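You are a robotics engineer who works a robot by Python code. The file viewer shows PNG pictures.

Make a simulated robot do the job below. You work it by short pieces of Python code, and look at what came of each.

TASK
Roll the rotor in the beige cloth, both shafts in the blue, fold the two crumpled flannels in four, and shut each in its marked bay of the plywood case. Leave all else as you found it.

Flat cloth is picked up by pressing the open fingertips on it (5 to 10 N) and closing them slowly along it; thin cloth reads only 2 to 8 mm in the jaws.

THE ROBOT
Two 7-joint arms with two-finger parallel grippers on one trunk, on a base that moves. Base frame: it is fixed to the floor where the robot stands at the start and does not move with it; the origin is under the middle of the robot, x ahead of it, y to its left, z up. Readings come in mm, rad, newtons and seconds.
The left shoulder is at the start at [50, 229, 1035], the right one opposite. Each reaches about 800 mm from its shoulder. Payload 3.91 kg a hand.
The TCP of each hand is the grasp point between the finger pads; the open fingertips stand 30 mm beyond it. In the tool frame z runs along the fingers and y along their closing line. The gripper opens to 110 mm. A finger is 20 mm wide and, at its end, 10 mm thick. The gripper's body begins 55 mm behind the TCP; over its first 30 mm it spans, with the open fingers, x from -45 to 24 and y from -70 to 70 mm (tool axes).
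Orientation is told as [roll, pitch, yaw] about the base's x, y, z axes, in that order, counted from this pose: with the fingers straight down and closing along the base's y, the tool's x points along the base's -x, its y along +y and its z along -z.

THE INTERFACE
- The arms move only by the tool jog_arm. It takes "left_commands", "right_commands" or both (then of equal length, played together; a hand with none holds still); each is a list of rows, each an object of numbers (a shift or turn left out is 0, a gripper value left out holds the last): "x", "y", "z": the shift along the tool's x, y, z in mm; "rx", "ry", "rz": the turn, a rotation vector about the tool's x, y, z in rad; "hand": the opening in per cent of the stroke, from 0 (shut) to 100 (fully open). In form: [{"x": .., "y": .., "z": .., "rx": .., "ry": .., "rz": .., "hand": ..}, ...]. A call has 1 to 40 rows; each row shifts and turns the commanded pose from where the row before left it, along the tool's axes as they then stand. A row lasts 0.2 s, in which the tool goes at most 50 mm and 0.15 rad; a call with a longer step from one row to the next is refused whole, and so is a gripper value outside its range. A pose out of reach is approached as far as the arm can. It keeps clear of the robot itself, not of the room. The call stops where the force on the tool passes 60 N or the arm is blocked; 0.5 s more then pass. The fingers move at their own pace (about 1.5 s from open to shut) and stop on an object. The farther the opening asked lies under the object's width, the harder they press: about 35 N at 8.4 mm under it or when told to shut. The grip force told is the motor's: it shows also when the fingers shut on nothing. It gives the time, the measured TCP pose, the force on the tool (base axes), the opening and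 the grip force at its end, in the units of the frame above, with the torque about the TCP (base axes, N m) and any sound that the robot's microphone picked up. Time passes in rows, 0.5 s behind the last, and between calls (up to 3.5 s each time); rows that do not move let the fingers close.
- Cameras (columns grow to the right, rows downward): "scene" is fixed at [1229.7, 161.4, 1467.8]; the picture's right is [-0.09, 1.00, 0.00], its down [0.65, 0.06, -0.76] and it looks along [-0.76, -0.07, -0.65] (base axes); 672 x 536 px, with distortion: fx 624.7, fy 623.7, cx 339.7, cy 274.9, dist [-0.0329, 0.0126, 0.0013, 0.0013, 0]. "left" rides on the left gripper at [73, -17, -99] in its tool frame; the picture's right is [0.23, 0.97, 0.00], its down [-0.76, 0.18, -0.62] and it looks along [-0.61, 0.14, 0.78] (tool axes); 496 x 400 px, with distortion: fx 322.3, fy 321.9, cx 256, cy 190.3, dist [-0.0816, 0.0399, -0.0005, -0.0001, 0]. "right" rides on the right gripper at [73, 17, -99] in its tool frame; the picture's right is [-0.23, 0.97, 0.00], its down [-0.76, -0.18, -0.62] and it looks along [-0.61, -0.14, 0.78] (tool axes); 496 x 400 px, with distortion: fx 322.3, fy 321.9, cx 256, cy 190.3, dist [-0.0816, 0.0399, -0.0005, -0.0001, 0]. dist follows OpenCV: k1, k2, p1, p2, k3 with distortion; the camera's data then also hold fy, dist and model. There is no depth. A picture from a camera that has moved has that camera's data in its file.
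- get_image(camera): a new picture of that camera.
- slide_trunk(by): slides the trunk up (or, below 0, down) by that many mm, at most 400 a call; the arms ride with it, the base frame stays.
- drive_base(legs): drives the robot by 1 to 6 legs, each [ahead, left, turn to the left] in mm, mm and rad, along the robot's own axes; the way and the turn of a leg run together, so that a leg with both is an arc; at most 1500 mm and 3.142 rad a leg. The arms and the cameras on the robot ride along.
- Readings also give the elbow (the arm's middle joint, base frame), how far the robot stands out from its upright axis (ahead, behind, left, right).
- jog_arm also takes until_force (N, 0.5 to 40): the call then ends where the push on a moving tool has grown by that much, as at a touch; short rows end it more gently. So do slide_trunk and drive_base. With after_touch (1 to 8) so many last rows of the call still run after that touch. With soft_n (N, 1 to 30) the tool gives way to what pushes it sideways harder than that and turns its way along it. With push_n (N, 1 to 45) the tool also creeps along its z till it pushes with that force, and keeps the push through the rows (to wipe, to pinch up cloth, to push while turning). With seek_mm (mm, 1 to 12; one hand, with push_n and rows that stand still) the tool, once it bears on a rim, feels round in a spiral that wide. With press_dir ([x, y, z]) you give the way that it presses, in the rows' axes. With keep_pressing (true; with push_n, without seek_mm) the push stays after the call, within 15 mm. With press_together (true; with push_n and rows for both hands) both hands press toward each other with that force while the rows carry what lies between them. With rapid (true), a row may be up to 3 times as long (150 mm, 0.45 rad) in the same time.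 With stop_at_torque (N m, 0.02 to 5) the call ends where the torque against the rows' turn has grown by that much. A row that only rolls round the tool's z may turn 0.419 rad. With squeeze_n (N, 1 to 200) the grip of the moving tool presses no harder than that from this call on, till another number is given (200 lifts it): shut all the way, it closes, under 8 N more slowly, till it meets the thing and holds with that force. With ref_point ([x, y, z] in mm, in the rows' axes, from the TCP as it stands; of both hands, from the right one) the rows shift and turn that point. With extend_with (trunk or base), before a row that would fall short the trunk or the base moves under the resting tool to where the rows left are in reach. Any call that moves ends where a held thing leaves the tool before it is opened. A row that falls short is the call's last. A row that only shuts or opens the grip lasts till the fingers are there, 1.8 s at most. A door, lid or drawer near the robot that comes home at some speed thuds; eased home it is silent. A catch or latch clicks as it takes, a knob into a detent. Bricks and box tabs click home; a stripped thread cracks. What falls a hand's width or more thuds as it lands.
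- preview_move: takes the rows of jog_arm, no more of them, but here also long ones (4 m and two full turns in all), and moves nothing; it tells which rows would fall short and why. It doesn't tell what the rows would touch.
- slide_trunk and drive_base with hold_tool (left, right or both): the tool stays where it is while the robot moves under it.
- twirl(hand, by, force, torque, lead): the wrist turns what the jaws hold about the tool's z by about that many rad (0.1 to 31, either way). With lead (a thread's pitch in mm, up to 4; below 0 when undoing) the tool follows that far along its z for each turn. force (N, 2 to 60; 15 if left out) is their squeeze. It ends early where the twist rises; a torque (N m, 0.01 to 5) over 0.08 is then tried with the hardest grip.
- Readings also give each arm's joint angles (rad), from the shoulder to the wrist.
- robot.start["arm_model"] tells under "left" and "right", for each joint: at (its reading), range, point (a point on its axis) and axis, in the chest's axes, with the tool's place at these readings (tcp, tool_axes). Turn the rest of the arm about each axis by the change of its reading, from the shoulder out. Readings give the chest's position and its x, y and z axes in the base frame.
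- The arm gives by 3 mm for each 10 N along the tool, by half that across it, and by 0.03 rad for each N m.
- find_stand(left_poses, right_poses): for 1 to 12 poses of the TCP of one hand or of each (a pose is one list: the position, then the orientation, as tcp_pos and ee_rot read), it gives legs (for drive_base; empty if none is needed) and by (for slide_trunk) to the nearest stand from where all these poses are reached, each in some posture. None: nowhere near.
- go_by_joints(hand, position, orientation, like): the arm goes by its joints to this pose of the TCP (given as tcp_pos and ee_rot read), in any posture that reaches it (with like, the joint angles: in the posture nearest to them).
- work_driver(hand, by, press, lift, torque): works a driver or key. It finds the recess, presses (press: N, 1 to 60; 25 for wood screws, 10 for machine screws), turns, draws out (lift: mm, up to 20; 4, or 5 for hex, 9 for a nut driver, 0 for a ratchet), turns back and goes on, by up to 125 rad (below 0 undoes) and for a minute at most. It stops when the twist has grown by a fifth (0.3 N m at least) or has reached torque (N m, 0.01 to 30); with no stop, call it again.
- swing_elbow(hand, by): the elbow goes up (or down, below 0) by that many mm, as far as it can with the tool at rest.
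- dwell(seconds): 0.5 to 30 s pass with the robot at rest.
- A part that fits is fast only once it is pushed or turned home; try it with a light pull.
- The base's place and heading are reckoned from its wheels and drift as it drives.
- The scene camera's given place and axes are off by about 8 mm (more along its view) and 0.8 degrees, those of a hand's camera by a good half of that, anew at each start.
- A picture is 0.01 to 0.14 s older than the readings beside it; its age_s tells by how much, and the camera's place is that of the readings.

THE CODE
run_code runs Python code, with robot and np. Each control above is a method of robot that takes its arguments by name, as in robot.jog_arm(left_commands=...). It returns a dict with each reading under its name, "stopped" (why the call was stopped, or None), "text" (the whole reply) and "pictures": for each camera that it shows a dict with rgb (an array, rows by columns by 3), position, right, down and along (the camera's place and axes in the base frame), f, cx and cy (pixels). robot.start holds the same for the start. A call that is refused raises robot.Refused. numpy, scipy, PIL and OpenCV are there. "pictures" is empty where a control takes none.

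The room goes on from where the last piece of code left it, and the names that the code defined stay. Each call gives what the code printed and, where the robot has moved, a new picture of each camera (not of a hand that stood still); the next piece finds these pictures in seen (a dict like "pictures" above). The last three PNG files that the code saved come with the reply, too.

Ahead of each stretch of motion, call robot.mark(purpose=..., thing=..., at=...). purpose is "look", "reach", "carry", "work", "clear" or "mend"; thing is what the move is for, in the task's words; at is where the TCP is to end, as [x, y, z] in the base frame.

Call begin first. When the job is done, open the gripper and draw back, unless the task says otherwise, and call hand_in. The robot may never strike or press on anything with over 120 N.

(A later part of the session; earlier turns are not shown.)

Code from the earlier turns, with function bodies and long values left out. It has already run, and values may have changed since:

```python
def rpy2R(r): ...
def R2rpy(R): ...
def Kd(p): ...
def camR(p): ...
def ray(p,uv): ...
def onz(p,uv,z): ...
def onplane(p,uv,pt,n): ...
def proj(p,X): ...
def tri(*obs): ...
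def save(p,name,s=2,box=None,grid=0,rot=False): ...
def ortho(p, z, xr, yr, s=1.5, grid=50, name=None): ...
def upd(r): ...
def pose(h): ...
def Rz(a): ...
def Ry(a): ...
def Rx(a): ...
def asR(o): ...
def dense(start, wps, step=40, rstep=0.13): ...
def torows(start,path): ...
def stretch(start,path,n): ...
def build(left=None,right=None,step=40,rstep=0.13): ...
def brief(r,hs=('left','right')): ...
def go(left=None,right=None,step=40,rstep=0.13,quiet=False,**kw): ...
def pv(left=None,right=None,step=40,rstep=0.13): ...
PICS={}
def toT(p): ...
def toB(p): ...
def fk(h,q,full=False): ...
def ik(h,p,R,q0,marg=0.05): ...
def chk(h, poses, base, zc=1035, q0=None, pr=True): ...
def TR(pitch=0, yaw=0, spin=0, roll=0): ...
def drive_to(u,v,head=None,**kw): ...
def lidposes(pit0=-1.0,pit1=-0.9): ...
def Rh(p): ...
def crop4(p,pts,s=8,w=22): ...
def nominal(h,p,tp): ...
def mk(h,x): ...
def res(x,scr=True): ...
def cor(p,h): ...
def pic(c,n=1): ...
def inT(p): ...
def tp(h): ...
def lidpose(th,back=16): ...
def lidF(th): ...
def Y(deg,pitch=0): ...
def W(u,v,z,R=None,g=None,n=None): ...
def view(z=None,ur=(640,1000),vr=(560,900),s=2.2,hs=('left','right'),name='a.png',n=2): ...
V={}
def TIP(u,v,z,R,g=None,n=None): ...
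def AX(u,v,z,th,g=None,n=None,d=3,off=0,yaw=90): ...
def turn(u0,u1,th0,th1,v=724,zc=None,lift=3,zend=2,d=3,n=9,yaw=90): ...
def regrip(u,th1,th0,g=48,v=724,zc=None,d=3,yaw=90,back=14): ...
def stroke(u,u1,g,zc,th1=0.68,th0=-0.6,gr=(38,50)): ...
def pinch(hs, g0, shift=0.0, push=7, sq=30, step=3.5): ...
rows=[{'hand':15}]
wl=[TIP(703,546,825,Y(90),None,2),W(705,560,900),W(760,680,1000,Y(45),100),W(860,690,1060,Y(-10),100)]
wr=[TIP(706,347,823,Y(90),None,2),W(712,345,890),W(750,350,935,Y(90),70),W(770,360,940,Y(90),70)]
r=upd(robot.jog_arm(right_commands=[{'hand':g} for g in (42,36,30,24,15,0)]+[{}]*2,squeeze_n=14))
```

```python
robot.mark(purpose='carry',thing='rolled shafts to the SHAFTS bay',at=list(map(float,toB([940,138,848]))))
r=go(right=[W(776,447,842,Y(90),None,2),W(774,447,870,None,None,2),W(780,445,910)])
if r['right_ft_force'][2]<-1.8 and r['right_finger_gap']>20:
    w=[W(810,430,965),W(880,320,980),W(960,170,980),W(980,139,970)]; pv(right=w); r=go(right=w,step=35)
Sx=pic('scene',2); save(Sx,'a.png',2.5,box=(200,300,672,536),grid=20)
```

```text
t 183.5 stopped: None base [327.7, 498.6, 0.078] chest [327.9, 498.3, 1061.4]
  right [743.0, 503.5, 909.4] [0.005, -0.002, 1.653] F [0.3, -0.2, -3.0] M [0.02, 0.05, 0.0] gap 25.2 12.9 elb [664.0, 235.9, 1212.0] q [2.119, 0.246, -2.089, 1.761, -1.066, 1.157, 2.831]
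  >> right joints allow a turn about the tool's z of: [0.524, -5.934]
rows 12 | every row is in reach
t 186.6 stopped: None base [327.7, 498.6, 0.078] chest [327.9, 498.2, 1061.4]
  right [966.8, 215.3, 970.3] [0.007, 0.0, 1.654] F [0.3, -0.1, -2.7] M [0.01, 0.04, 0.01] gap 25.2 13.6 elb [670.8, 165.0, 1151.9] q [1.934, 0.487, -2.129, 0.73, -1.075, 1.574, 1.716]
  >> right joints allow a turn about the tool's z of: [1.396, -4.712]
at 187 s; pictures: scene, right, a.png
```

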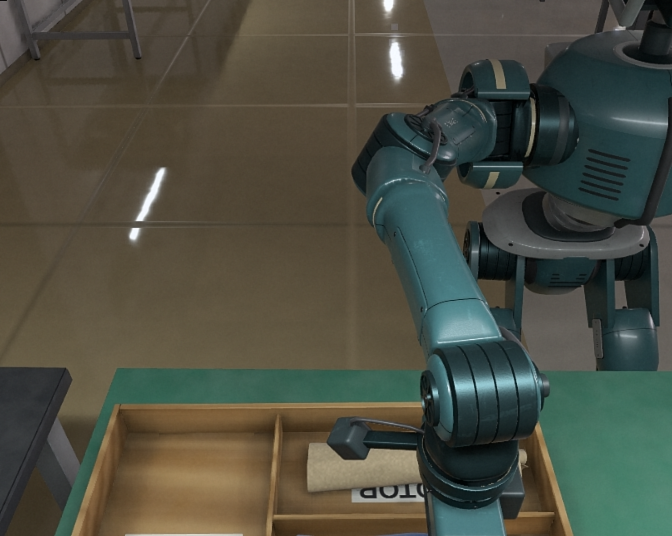

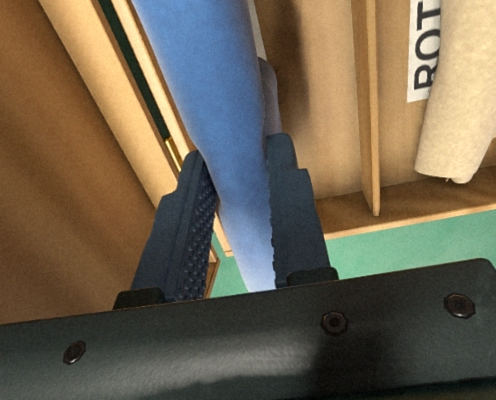

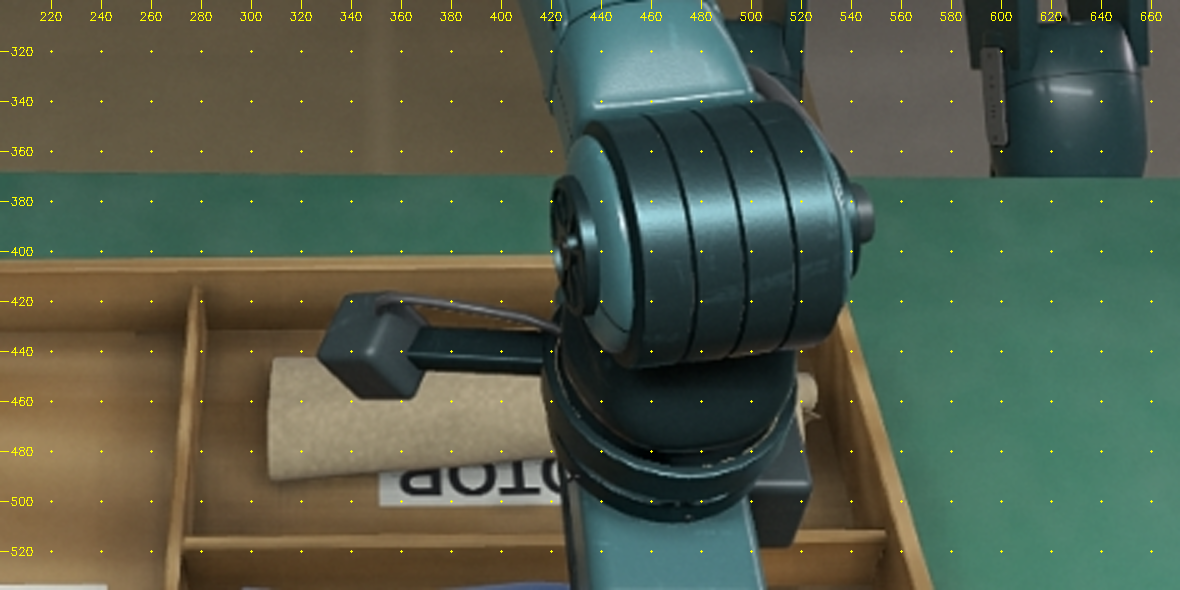

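```python
w=[W(986,138,935,Y(90)),W(987,138,900,None,None,2),W(981,138,887),W(971,138,876),W(959,138,867),W(947,138,861),W(938,138,858)]
pv(right=w); r=go(right=w)
r=go(right=[W(936,138,843,Y(90),None,8)],until_force=3); print(tp('right'))
```

```text
rows 8 | every row is in reach
t 190.1 stopped: None base [327.7, 498.6, 0.078] chest [327.9, 498.3, 1061.4]
  right [924.0, 210.3, 858.2] [-0.003, 0.002, 1.643] F [0.4, -0.2, -2.8] M [0.03, 0.07, 0.01] gap 25.2 13.2 elb [650.0, 106.0, 1118.9] q [1.848, 0.7, -2.142, 1.161, -1.215, 1.307, 1.929]
  >> right joints allow a turn about the tool's z of: [1.047, -4.887]
t 192.0 stopped: stopped in row 7 (right hand): the force on the tool changed by as much as was asked; the commanded pose now lies on the row's line, as far along as the tool got base [327.7, 498.6, 0.078] chest [327.9, 498.2, 1061.4]
  right [923.7, 210.6, 850.3] [-0.002, 0.002, 1.651] F [0.2, -0.4, -2.4] M [0.05, 0.02, 0.01] gap 25.2 13.0 elb [650.8, 106.9, 1115.0] q [1.833, 0.698, -2.142, 1.159, -1.218, 1.295, 1.922]
  >> right joints allow a turn about the tool's z of: [1.047, -4.887]
  >> stopped in row 7 (right hand): the force on the tool changed by as much as was asked; the commanded pose now lies on the row's line, as far along as the tool got
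[937.302 137.984 850.3  ]
at 192 s; pictures: scene, right
```

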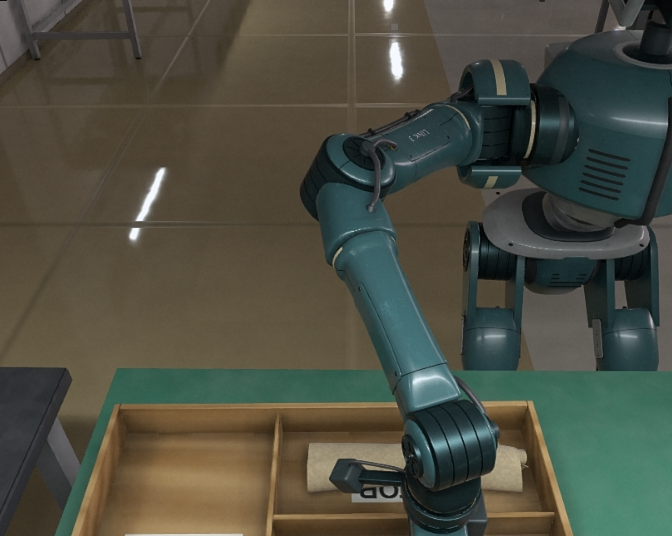

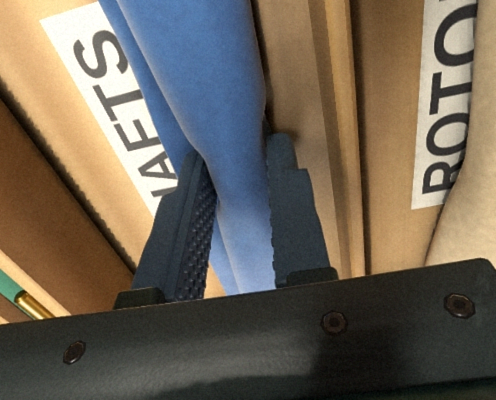

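```python
robot.mark(purpose='clear',thing='rolled shafts in the SHAFTS bay',at=list(map(float,toB([940,100,1000]))))
r=upd(robot.jog_arm(right_commands=[{'hand':36}]))
r=go(right=[W(937,138,870,Y(90),None,2),W(937,130,930,None,70),W(930,95,1030,Y(80),100)])
V['right']=inT(pic('right',2)); ortho(V['right'],825,(740,1060),(-40,320),s=3,grid=20,name='a.png')
V['left']=inT(pic('left',3)); ortho(V['left'],815,(930,1270),(440,760),s=3,grid=20,name='b.png');
```

```text
t 194.4 stopped: None base [327.7, 498.6, 0.078] chest [327.8, 498.4, 1061.4]
  right [919.1, 167.2, 1029.4] [0.003, -0.003, 1.478] F [0.1, -0.2, 0.0] M [0.03, 0.01, 0.01] gap 110.2 0.0 elb [628.2, 105.0, 1178.0] q [2.1, 0.7, -2.072, 0.972, -1.161, 1.682, 1.934]
  >> right joints allow a turn about the tool's z of: [1.047, -4.887]
at 194 s; pictures: scene, right, a.png, b.png
```

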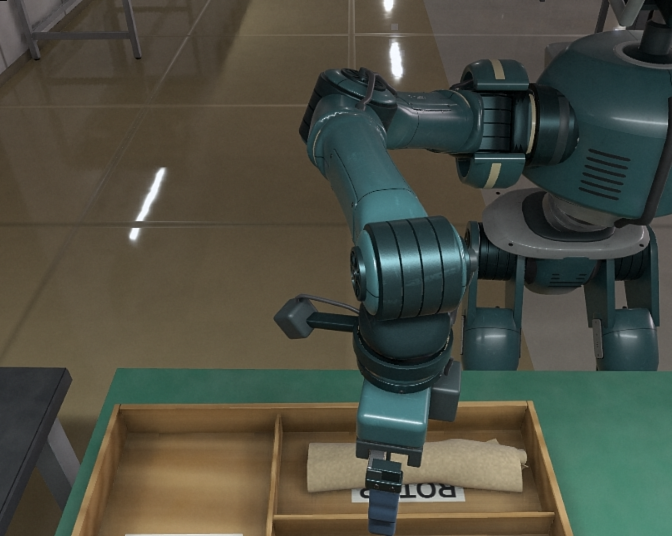

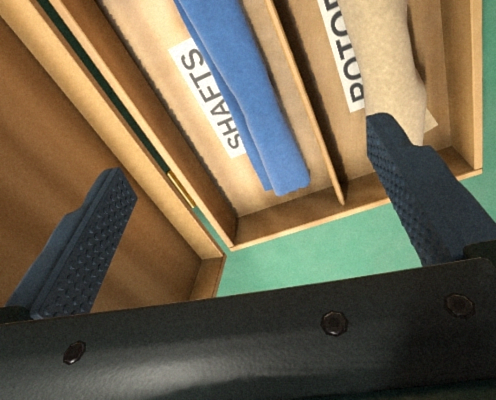

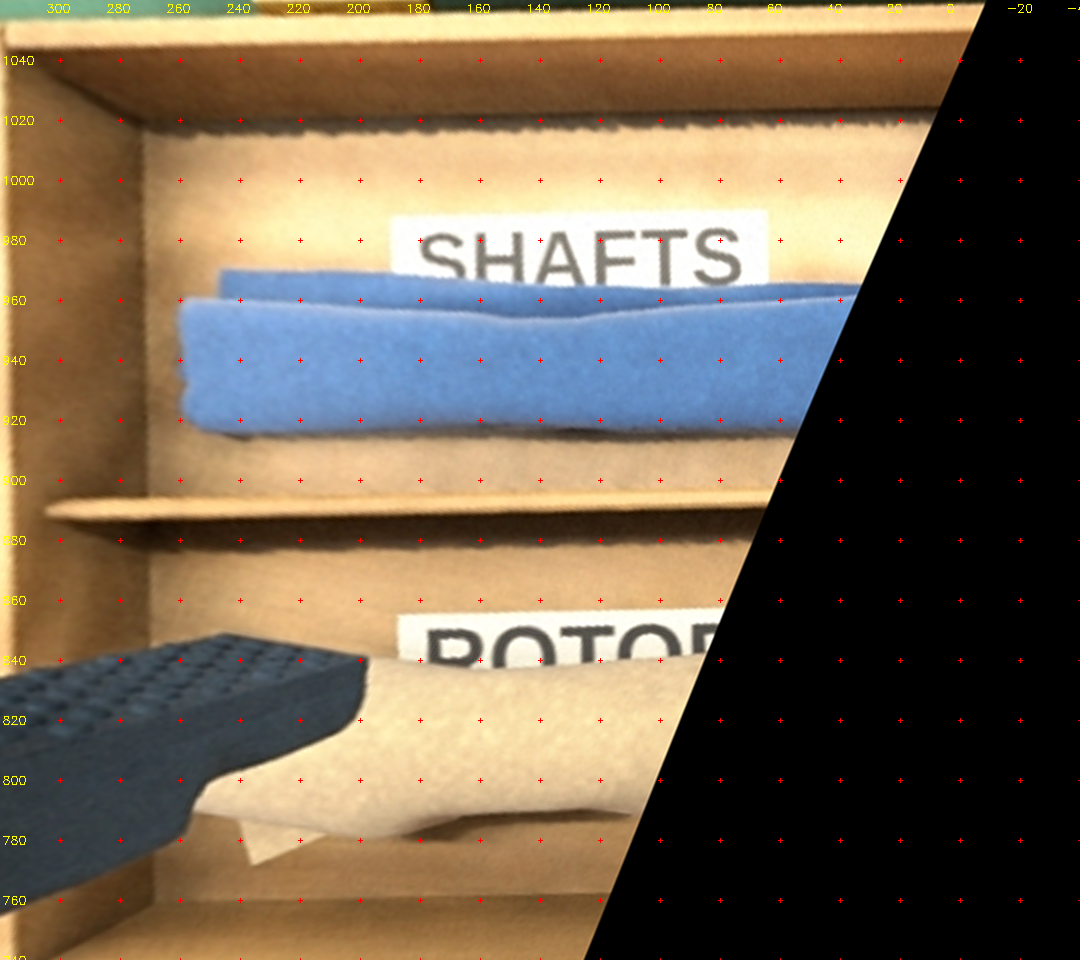

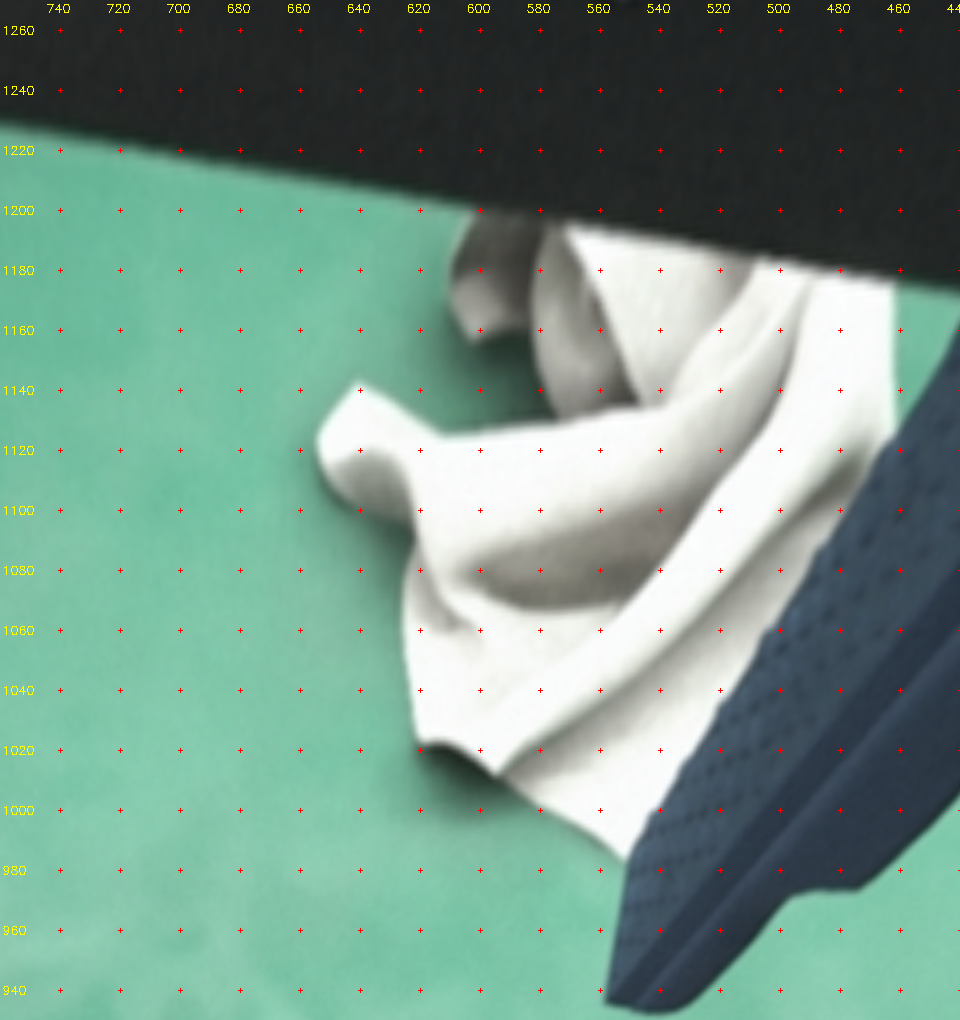

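```python
robot.mark(purpose='reach',thing='near corner of the white flannel',at=list(map(float,toB([995,538,836]))))
wr=[W(900,280,1020,Y(180),60),W(940,450,960,Y(245),30),W(975,535,900,Y(282),26)]
wl=[W(770,790,1100,Y(-20),100)]
pv(wl,wr,45,0.148)
```

```text
rows 25 | right hand would fall short: row 24, 25 (row 24: joint 2 at its end (1 is at the shoulder); short by 13.0 mm and 0.07 rad; no clear posture reaches the last pose from here; it does with the base 100.0 mm ahead and 0.0 to the left; it does with the tool turned by [0.454, -0.244, 0.0] rad about the base axes; with extend_with the robot looks for a place from which the rows are in reach)
at 194 s; pictures: scene
```

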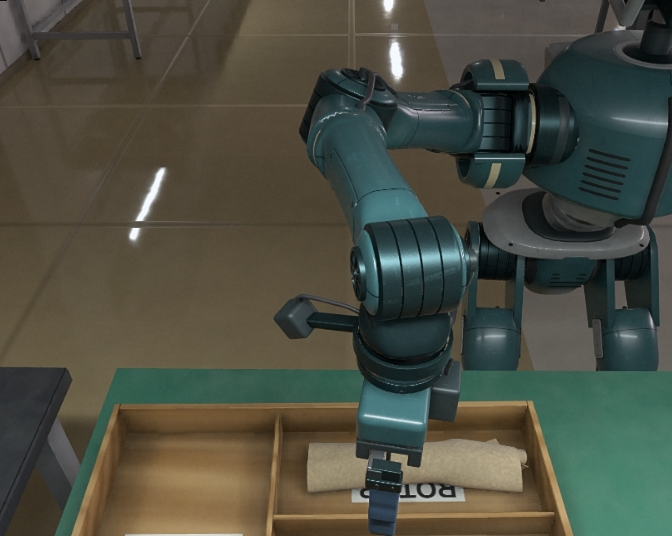

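```python
r=drive_to(392,620)
V['left']=inT(pic('left',2)); V['right']=inT(pic('right',2)); PICS['Lw0']=V['left']; PICS['Rw0']=V['right']
wr=[W(945,360,1000,Y(180),60),W(960,480,950,Y(245),30),W(985,537,895,Y(282),26)]
wl=[W(770,760,1100,Y(-25),100)]
pv(wl,wr,45,0.148)
save(V['right'],'a.png',2.5)
```

```text
t 196.5 stopped: None base [340.5, 648.3, 0.077] chest [341.0, 650.2, 1061.3]
  left [816.9, 906.3, 1059.9] [0.002, 0.005, -0.093] F [0.1, 0.0, -0.3] M [0.0, 0.01, 0.0] gap 109.8 0.1 elb [584.0, 1081.0, 1174.9] q [2.046, 0.686, -1.684, 1.45, -1.225, 1.806, -2.527]
  right [933.0, 319.2, 1028.6] [0.003, -0.002, 1.48] F [0.3, -0.3, -0.4] M [0.04, 0.04, 0.0] gap 110.2 0.1 elb [642.0, 257.1, 1178.1] q [2.1, 0.698, -2.073, 0.97, -1.161, 1.682, 1.932]
base T [390.  619.8   0. ] stands [640.0, 300.0, 480.0, 480.0]
rows 25 | every row is in reach
at 196 s; pictures: scene, right, left, a.png
```

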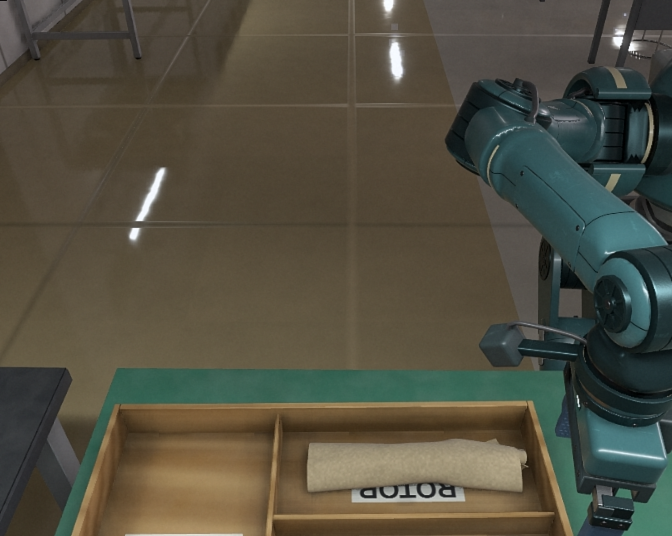

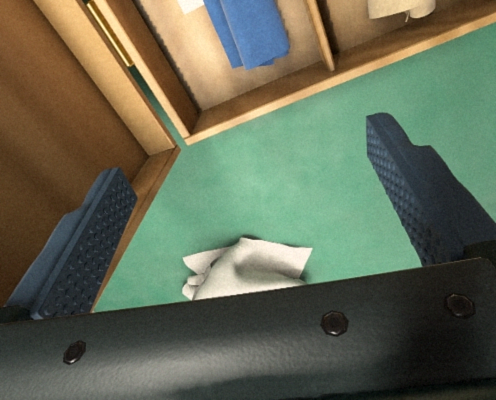

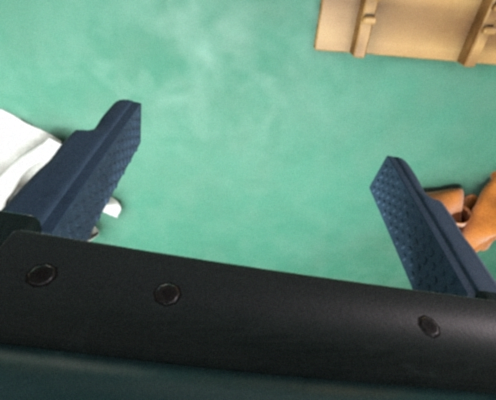

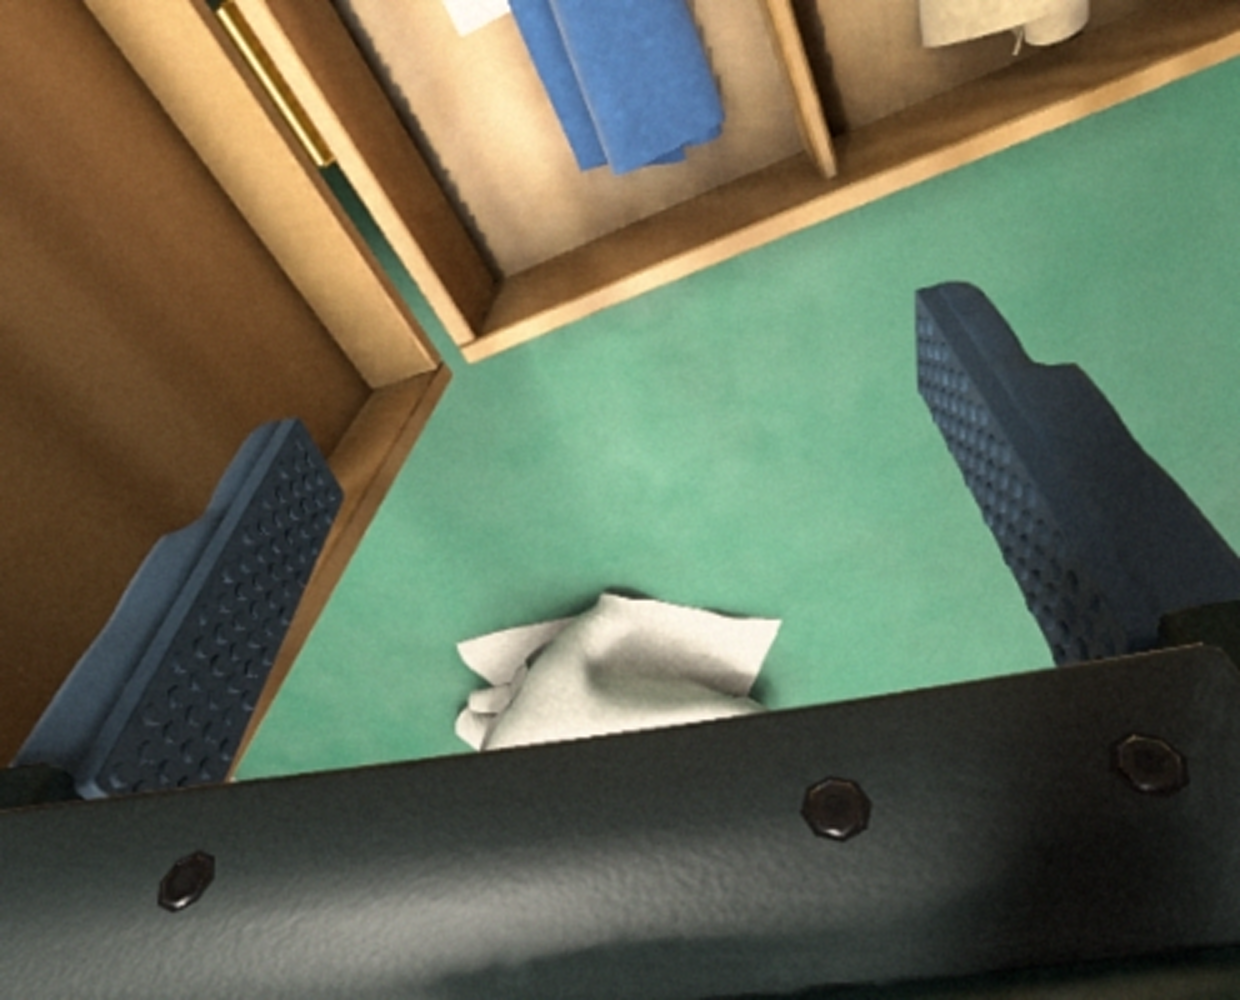

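```python
wr=[W(990,440,1010,Y(75),100)]
wl=[W(840,720,1100,Y(-35),100)]
pv(wl,wr); r=go(wl,wr)
view(z=815,ur=(930,1270),vr=(420,720),s=2.6,n=3)
```

```text
rows 5 | every row is in reach
t 197.9 stopped: None base [340.5, 648.6, 0.077] chest [340.8, 650.7, 1061.5]
  left [780.5, 784.1, 1100.2] [-0.002, -0.004, -0.536] F [0.2, -0.1, 0.1] M [0.0, 0.02, 0.0] gap 109.8 0.1 elb [614.3, 1018.9, 1203.1] q [2.087, 0.452, -1.562, 1.484, -1.119, 1.831, -2.662]
  right [952.6, 517.0, 1010.4] [-0.002, 0.005, 1.389] F [0.1, -0.5, 0.0] M [0.07, 0.01, 0.01] gap 110.2 0.0 elb [692.0, 370.9, 1177.0] q [1.991, 0.311, -1.995, 0.88, -1.089, 1.62, 2.325]
  >> left joints allow a turn about the tool's z of: [0.349, -6.109]
  >> right joints allow a turn about the tool's z of: [0.698, -5.236]
at 198 s; pictures: scene, right, left, a.png
```

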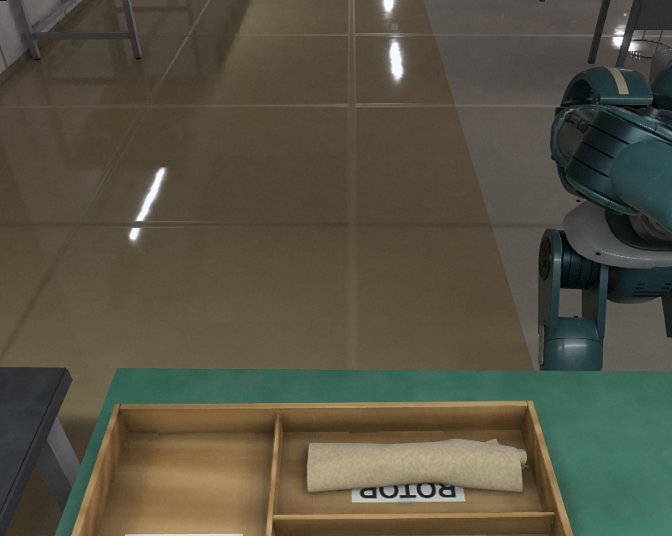

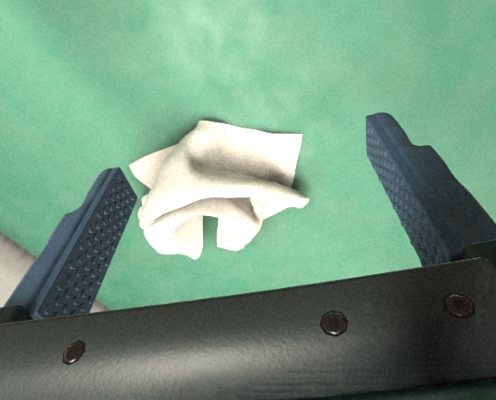

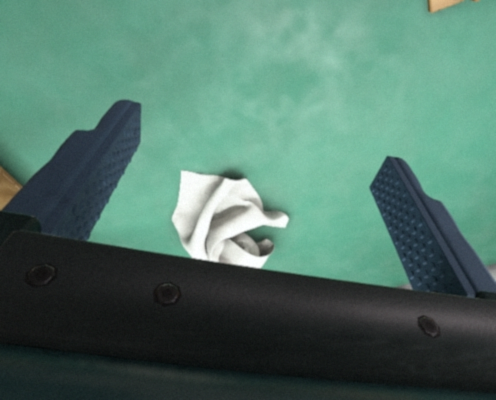

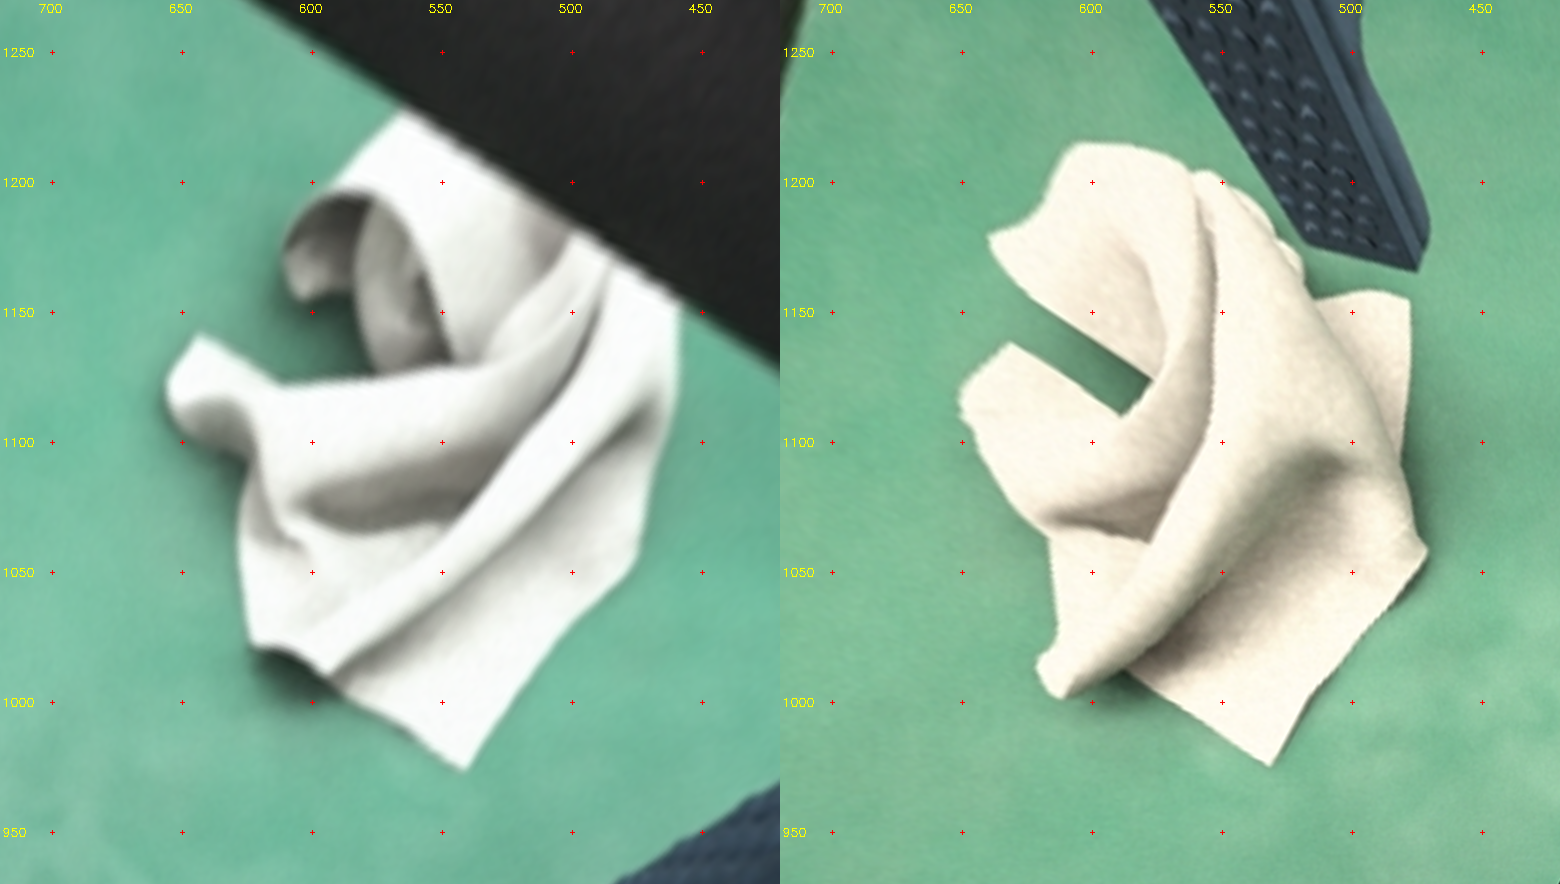

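```python
print(tri((V['left'],(181,171)),(V['right'],(303,134))))
wr=[W(995,490,960,Y(180),40),W(1002,539,880,Y(279),22),W(1002,540,850,None,None,2)]
wl=[W(740,760,1100,Y(-30),100)]
pv(wl,wr,45,0.148); r=go(wl,wr,45,0.148)
view(z=807,ur=(950,1060),vr=(480,600),s=5,hs=('right',))
```

```text
(array([976.9, 536.7, 808.4]), [1.9, 1.9])
rows 27 | every row is in reach
t 203.8 stopped: None base [340.5, 648.6, 0.077] chest [340.9, 650.7, 1060.9]
  left [679.0, 815.1, 1100.1] [0.002, 0.007, -0.441] F [0.2, 0.0, -0.1] M [0.01, 0.02, -0.01] gap 109.8 0.2 elb [566.9, 1079.0, 1203.9] q [2.169, 0.686, -1.508, 1.894, -0.97, 1.827, -2.36]
  right [957.4, 616.4, 849.1] [-0.002, 0.004, -1.335] F [0.5, -0.3, 0.3] M [0.03, 0.06, 0.0] gap 25.8 0.1 elb [719.1, 436.3, 1070.8] q [1.618, 0.108, -1.798, 0.759, -1.372, 1.452, -1.096]
  >> left joints allow a turn about the tool's z of: [0.698, -5.934]
  >> right joints allow a turn about the tool's z of: [4.189, -1.92]
at 204 s; pictures: scene, right, left, a.png
```

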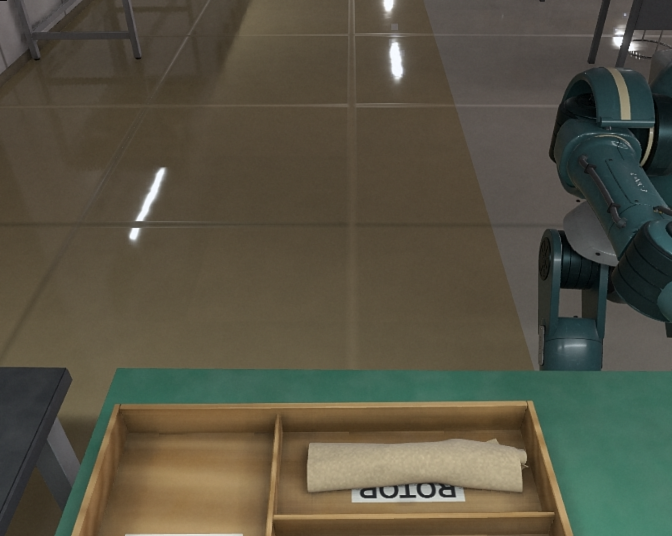

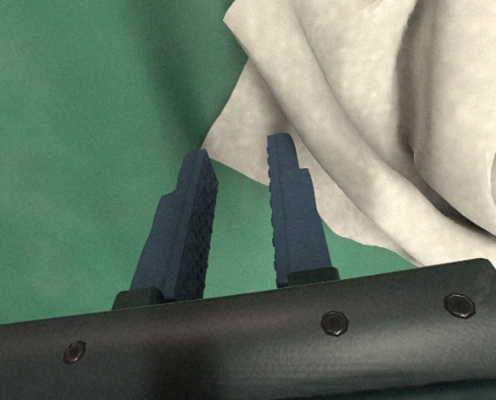

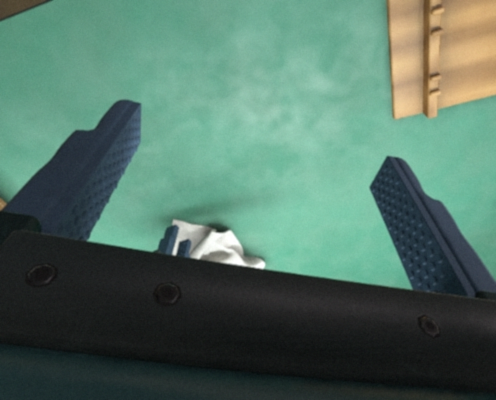

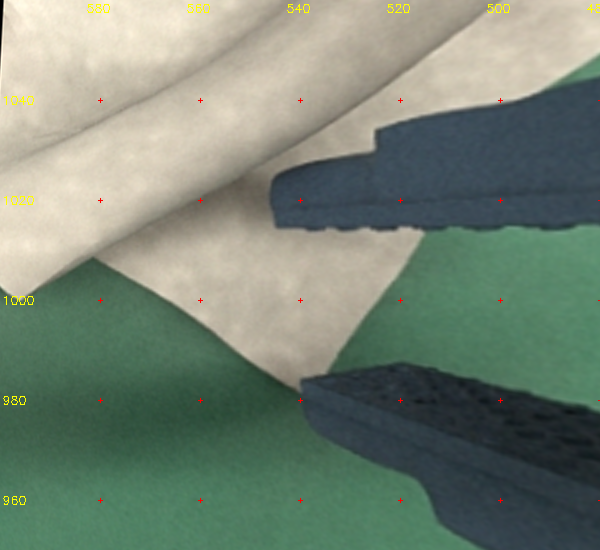

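```python
r=go(right=[W(1005,541,839,Y(279),None,2)],quiet=True)
r=pinch(('right',),23,0)
PICS['pin1']=pic('right')
if r['right_finger_gap']>1:
    robot.mark(purpose='work',thing='spread the white flannel',at=list(map(float,toB([790,470,860]))))
    r=go(right=[W(1003,541,846,None,None,2),W(980,535,858,Y(282)),W(800,480,862,Y(310))],step=25)
V['left']=inT(pic('left',3)); ortho(V['left'],812,(740,1120),(380,720),s=2.8,name='a.png');
```

```text
press [(array([1004.6,  540.8,  833.8]), [-0.2, -0.1, 7.1])]
gaps [('right', 1.4, array([1004.8,  541.2,  833.8]))] None
t 212.4 stopped: None base [340.5, 648.6, 0.077] chest [341.3, 650.8, 1060.6]
  right [759.7, 540.9, 858.7] [0.005, 0.002, -0.794] F [0.6, -0.4, 0.1] M [0.07, 0.06, -0.02] gap 1.4 35.4 elb [666.9, 259.0, 1102.8] q [1.761, 0.707, -1.836, 1.977, -1.492, 1.381, -1.026]
  >> right joints allow a turn about the tool's z of: [4.014, -1.92]
at 212 s; pictures: scene, right, a.png
```

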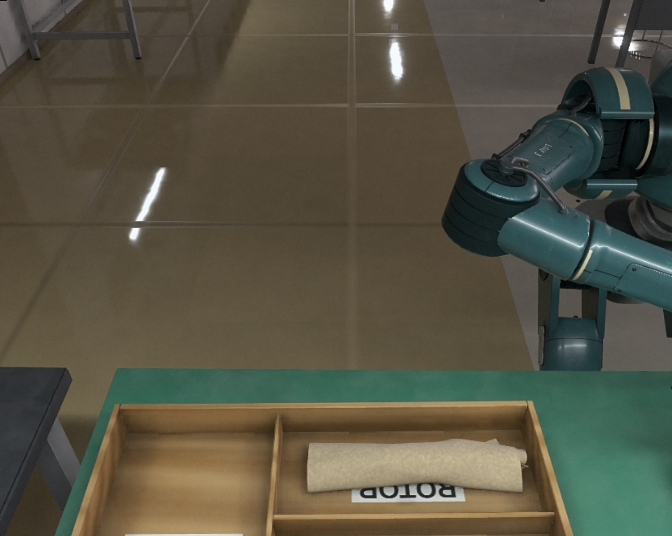

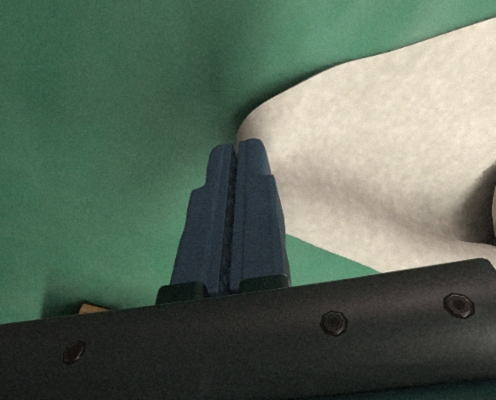

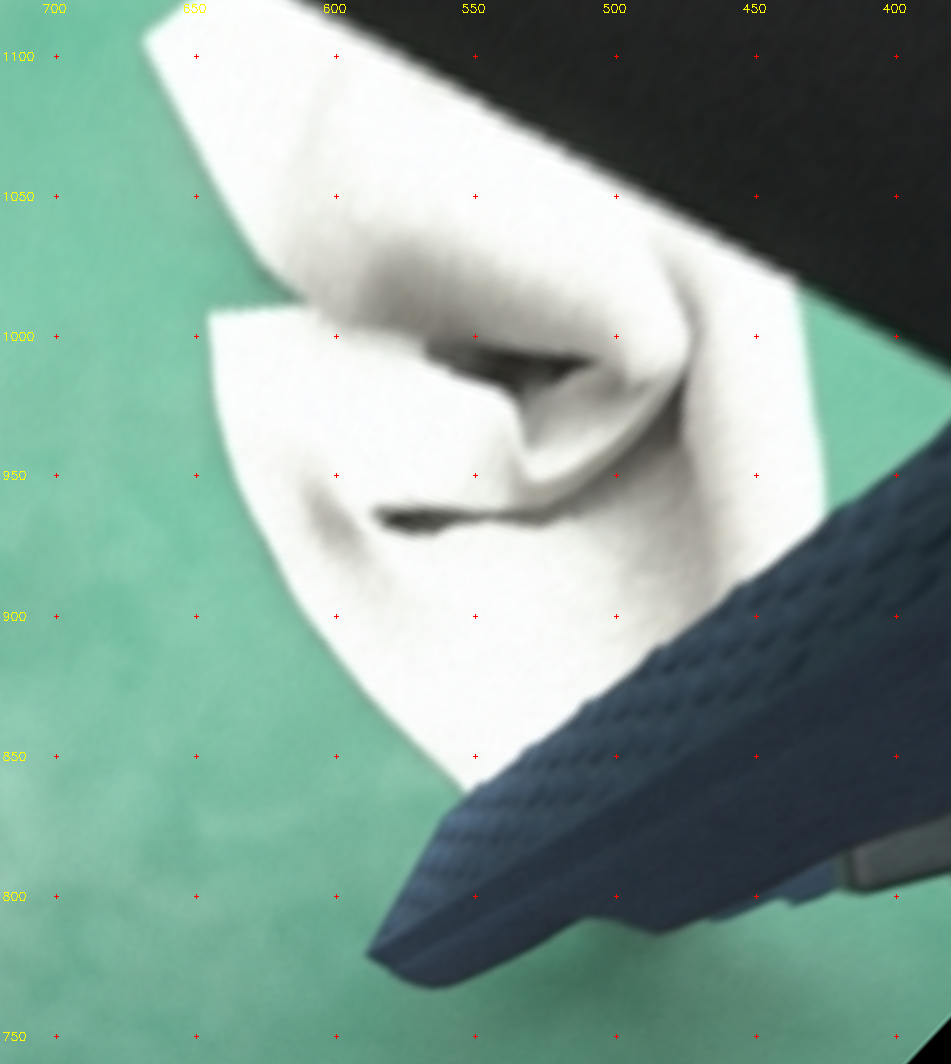

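```python
wr=[W(738,480,860,Y(315))]
wl=[W(860,720,980,Y(-30),22)]
pv(wl,wr); r=go(wl,wr,step=30)
V['left']=inT(pic('left',3)); ortho(V['left'],808,(860,1120),(500,740),s=3.5,grid=20,name='a.png');
pv([W(940,625,870,Y(-40)),W(940,625,836)])
```

```text
rows 5 | every row is in reach
t 214.6 stopped: None base [340.5, 648.6, 0.077] chest [341.2, 650.7, 1060.8]
  left [801.8, 784.7, 980.3] [0.004, -0.004, -0.443] F [0.3, 0.0, -0.1] M [-0.01, 0.03, 0.0] gap 31.6 0.1 elb [631.1, 1031.8, 1150.0] q [1.899, 0.49, -1.669, 1.607, -1.286, 1.618, -2.553]
  right [698.6, 535.0, 860.5] [-0.005, 0.002, -0.707] F [0.6, -0.3, 0.3] M [0.05, 0.05, -0.02] gap 1.4 35.2 elb [656.0, 242.9, 1104.0] q [1.775, 0.77, -1.833, 2.206, -1.517, 1.393, -0.946]
  >> left joints allow a turn about the tool's z of: [0.349, -5.934]
  >> right joints allow a turn about the tool's z of: [4.014, -1.92]
rows 6 | every row is in reach
at 215 s; pictures: scene, right, left, a.png
```

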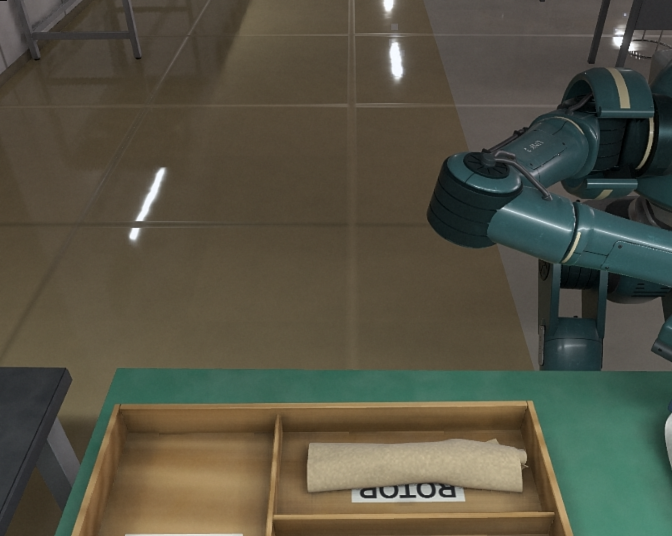

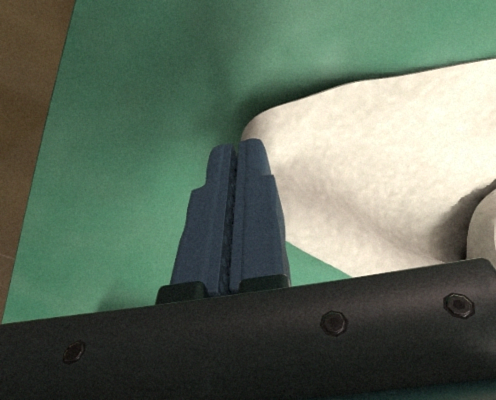

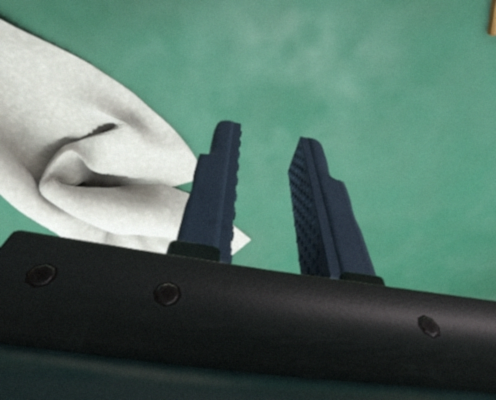

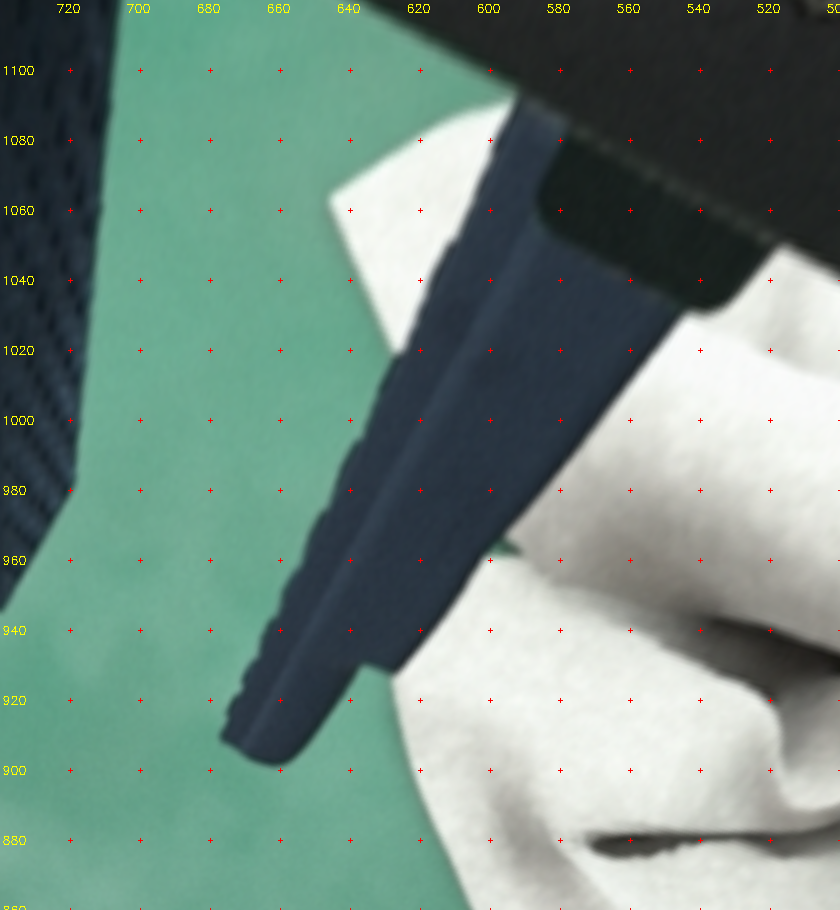

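```python
robot.mark(purpose='reach',thing='second corner of the white flannel',at=list(map(float,toB([946,616,836]))))
r=go([W(935,628,900,Y(-38),23),W(940,622,875)])
V['left']=inT(pic('left',3)); ortho(V['left'],808,(880,1020),(550,690),s=5,grid=20,name='a.png');
```

```text
t 216.2 stopped: None base [340.5, 648.6, 0.077] chest [341.3, 650.7, 1060.8]
  left [888.0, 692.2, 874.9] [-0.005, 0.003, -0.587] F [-0.1, -0.2, -0.2] M [0.02, -0.01, 0.0] gap 24.5 0.1 elb [681.7, 909.1, 1086.0] q [1.662, 0.073, -1.724, 1.037, -1.412, 1.492, -2.854]
  >> left joints allow a turn about the tool's z of: [0.0, -5.934]
at 216 s; pictures: scene, left, a.png
```

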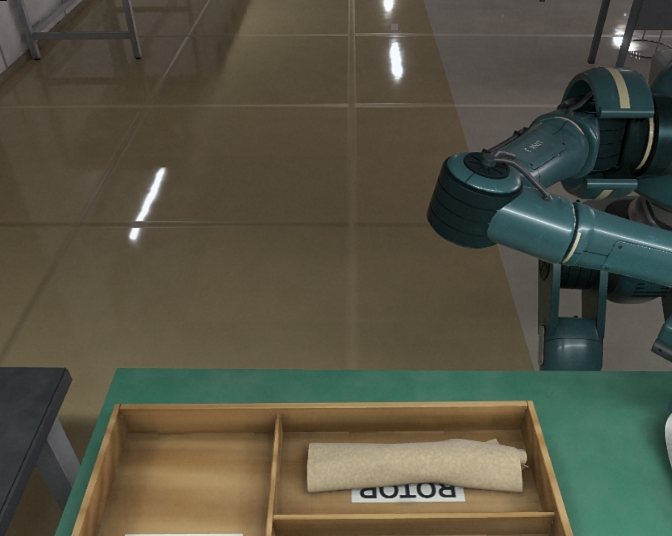

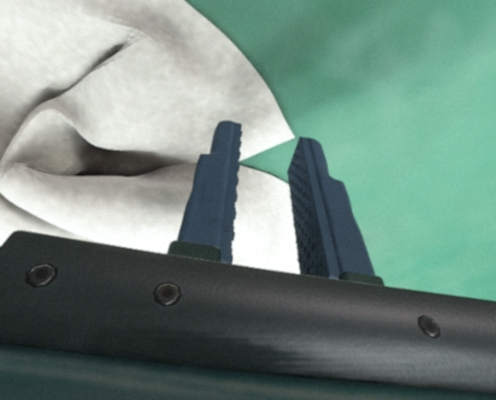

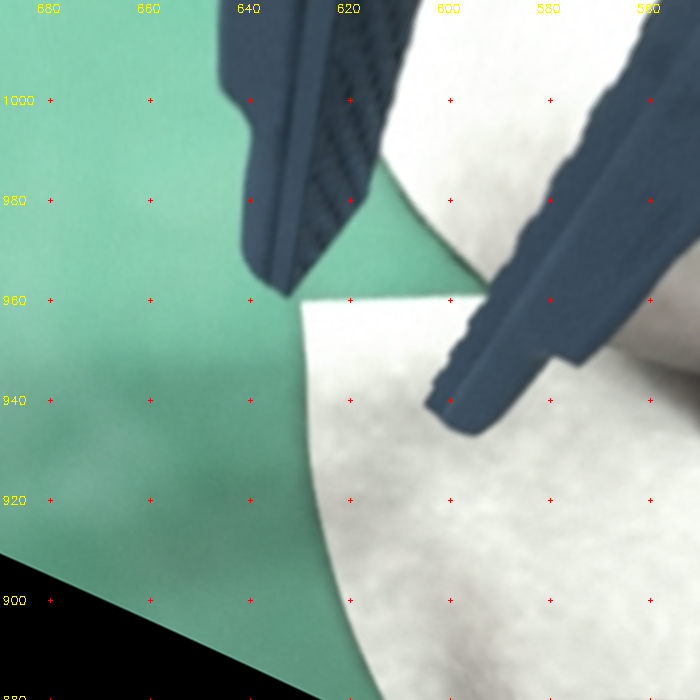

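```python
r=go([W(943.6,612,852,Y(-40)),W(943.6,612,840,None,None,2)],quiet=True)
r=pinch(('left',),23,0); brief(r,['left'])
V['left']=inT(pic('left',2)); save(V['left'],'a.png',4,box=(170,60,370,220))
```

```text
press [(array([943.3, 611.9, 836.4]), [-0.9, 0.5, 7.5])]
gaps [('left', 0.0, array([943.6, 611.1, 836.6]))] None
t 222.7 stopped: None base [340.5, 648.6, 0.077] chest [340.6, 650.6, 1060.9]
  left [893.1, 682.8, 836.6] [0.004, -0.005, -0.621] F [0.1, -0.4, 7.2] M [0.0, 0.03, -0.01] gap 0.0 22.3 elb [684.1, 896.1, 1064.1] q [1.593, 0.03, -1.751, 0.979, -1.456, 1.431, -2.899]
  >> left_mean force: [-0.03, -0.21, 6.97]
  >> right_mean force: [0.51, 0.12, -0.01]
  >> left joints allow a turn about the tool's z of: [0.0, -5.934]
at 223 s; pictures: scene, left, a.png
```

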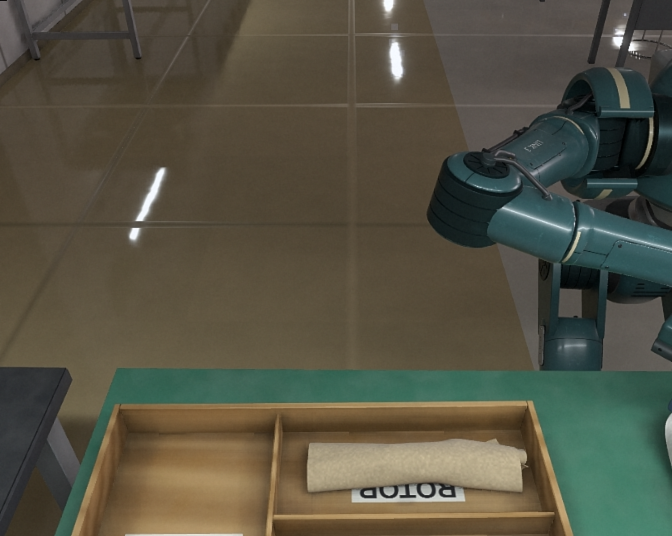

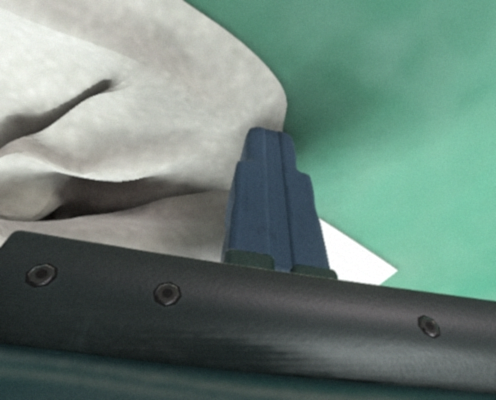

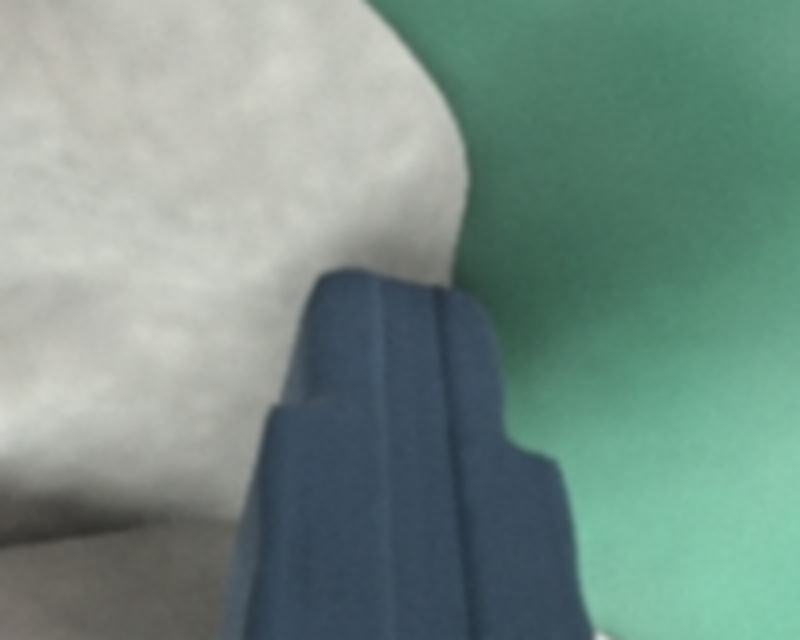

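```python
robot.mark(purpose='mend',thing='second corner of the white flannel',at=list(map(float,toB([943,612,866]))))
r=go([W(943.6,612,866,Y(-40),None,3)])
V['left']=inT(pic('left',2)); ortho(V['left'],808,(880,1020),(550,690),s=5,grid=20,name='a.png');
```

```text
t 223.8 stopped: None base [340.5, 648.6, 0.077] chest [341.2, 650.7, 1060.8]
  left [893.2, 684.5, 862.6] [-0.003, 0.003, -0.621] F [0.2, 0.2, 0.0] M [-0.03, 0.02, 0.0] gap 0.0 22.5 elb [683.1, 898.0, 1077.0] q [1.634, 0.035, -1.726, 0.979, -1.429, 1.482, -2.906]
  >> left joints allow a turn about the tool's z of: [0.0, -5.934]
at 224 s; pictures: scene, left, a.png
```

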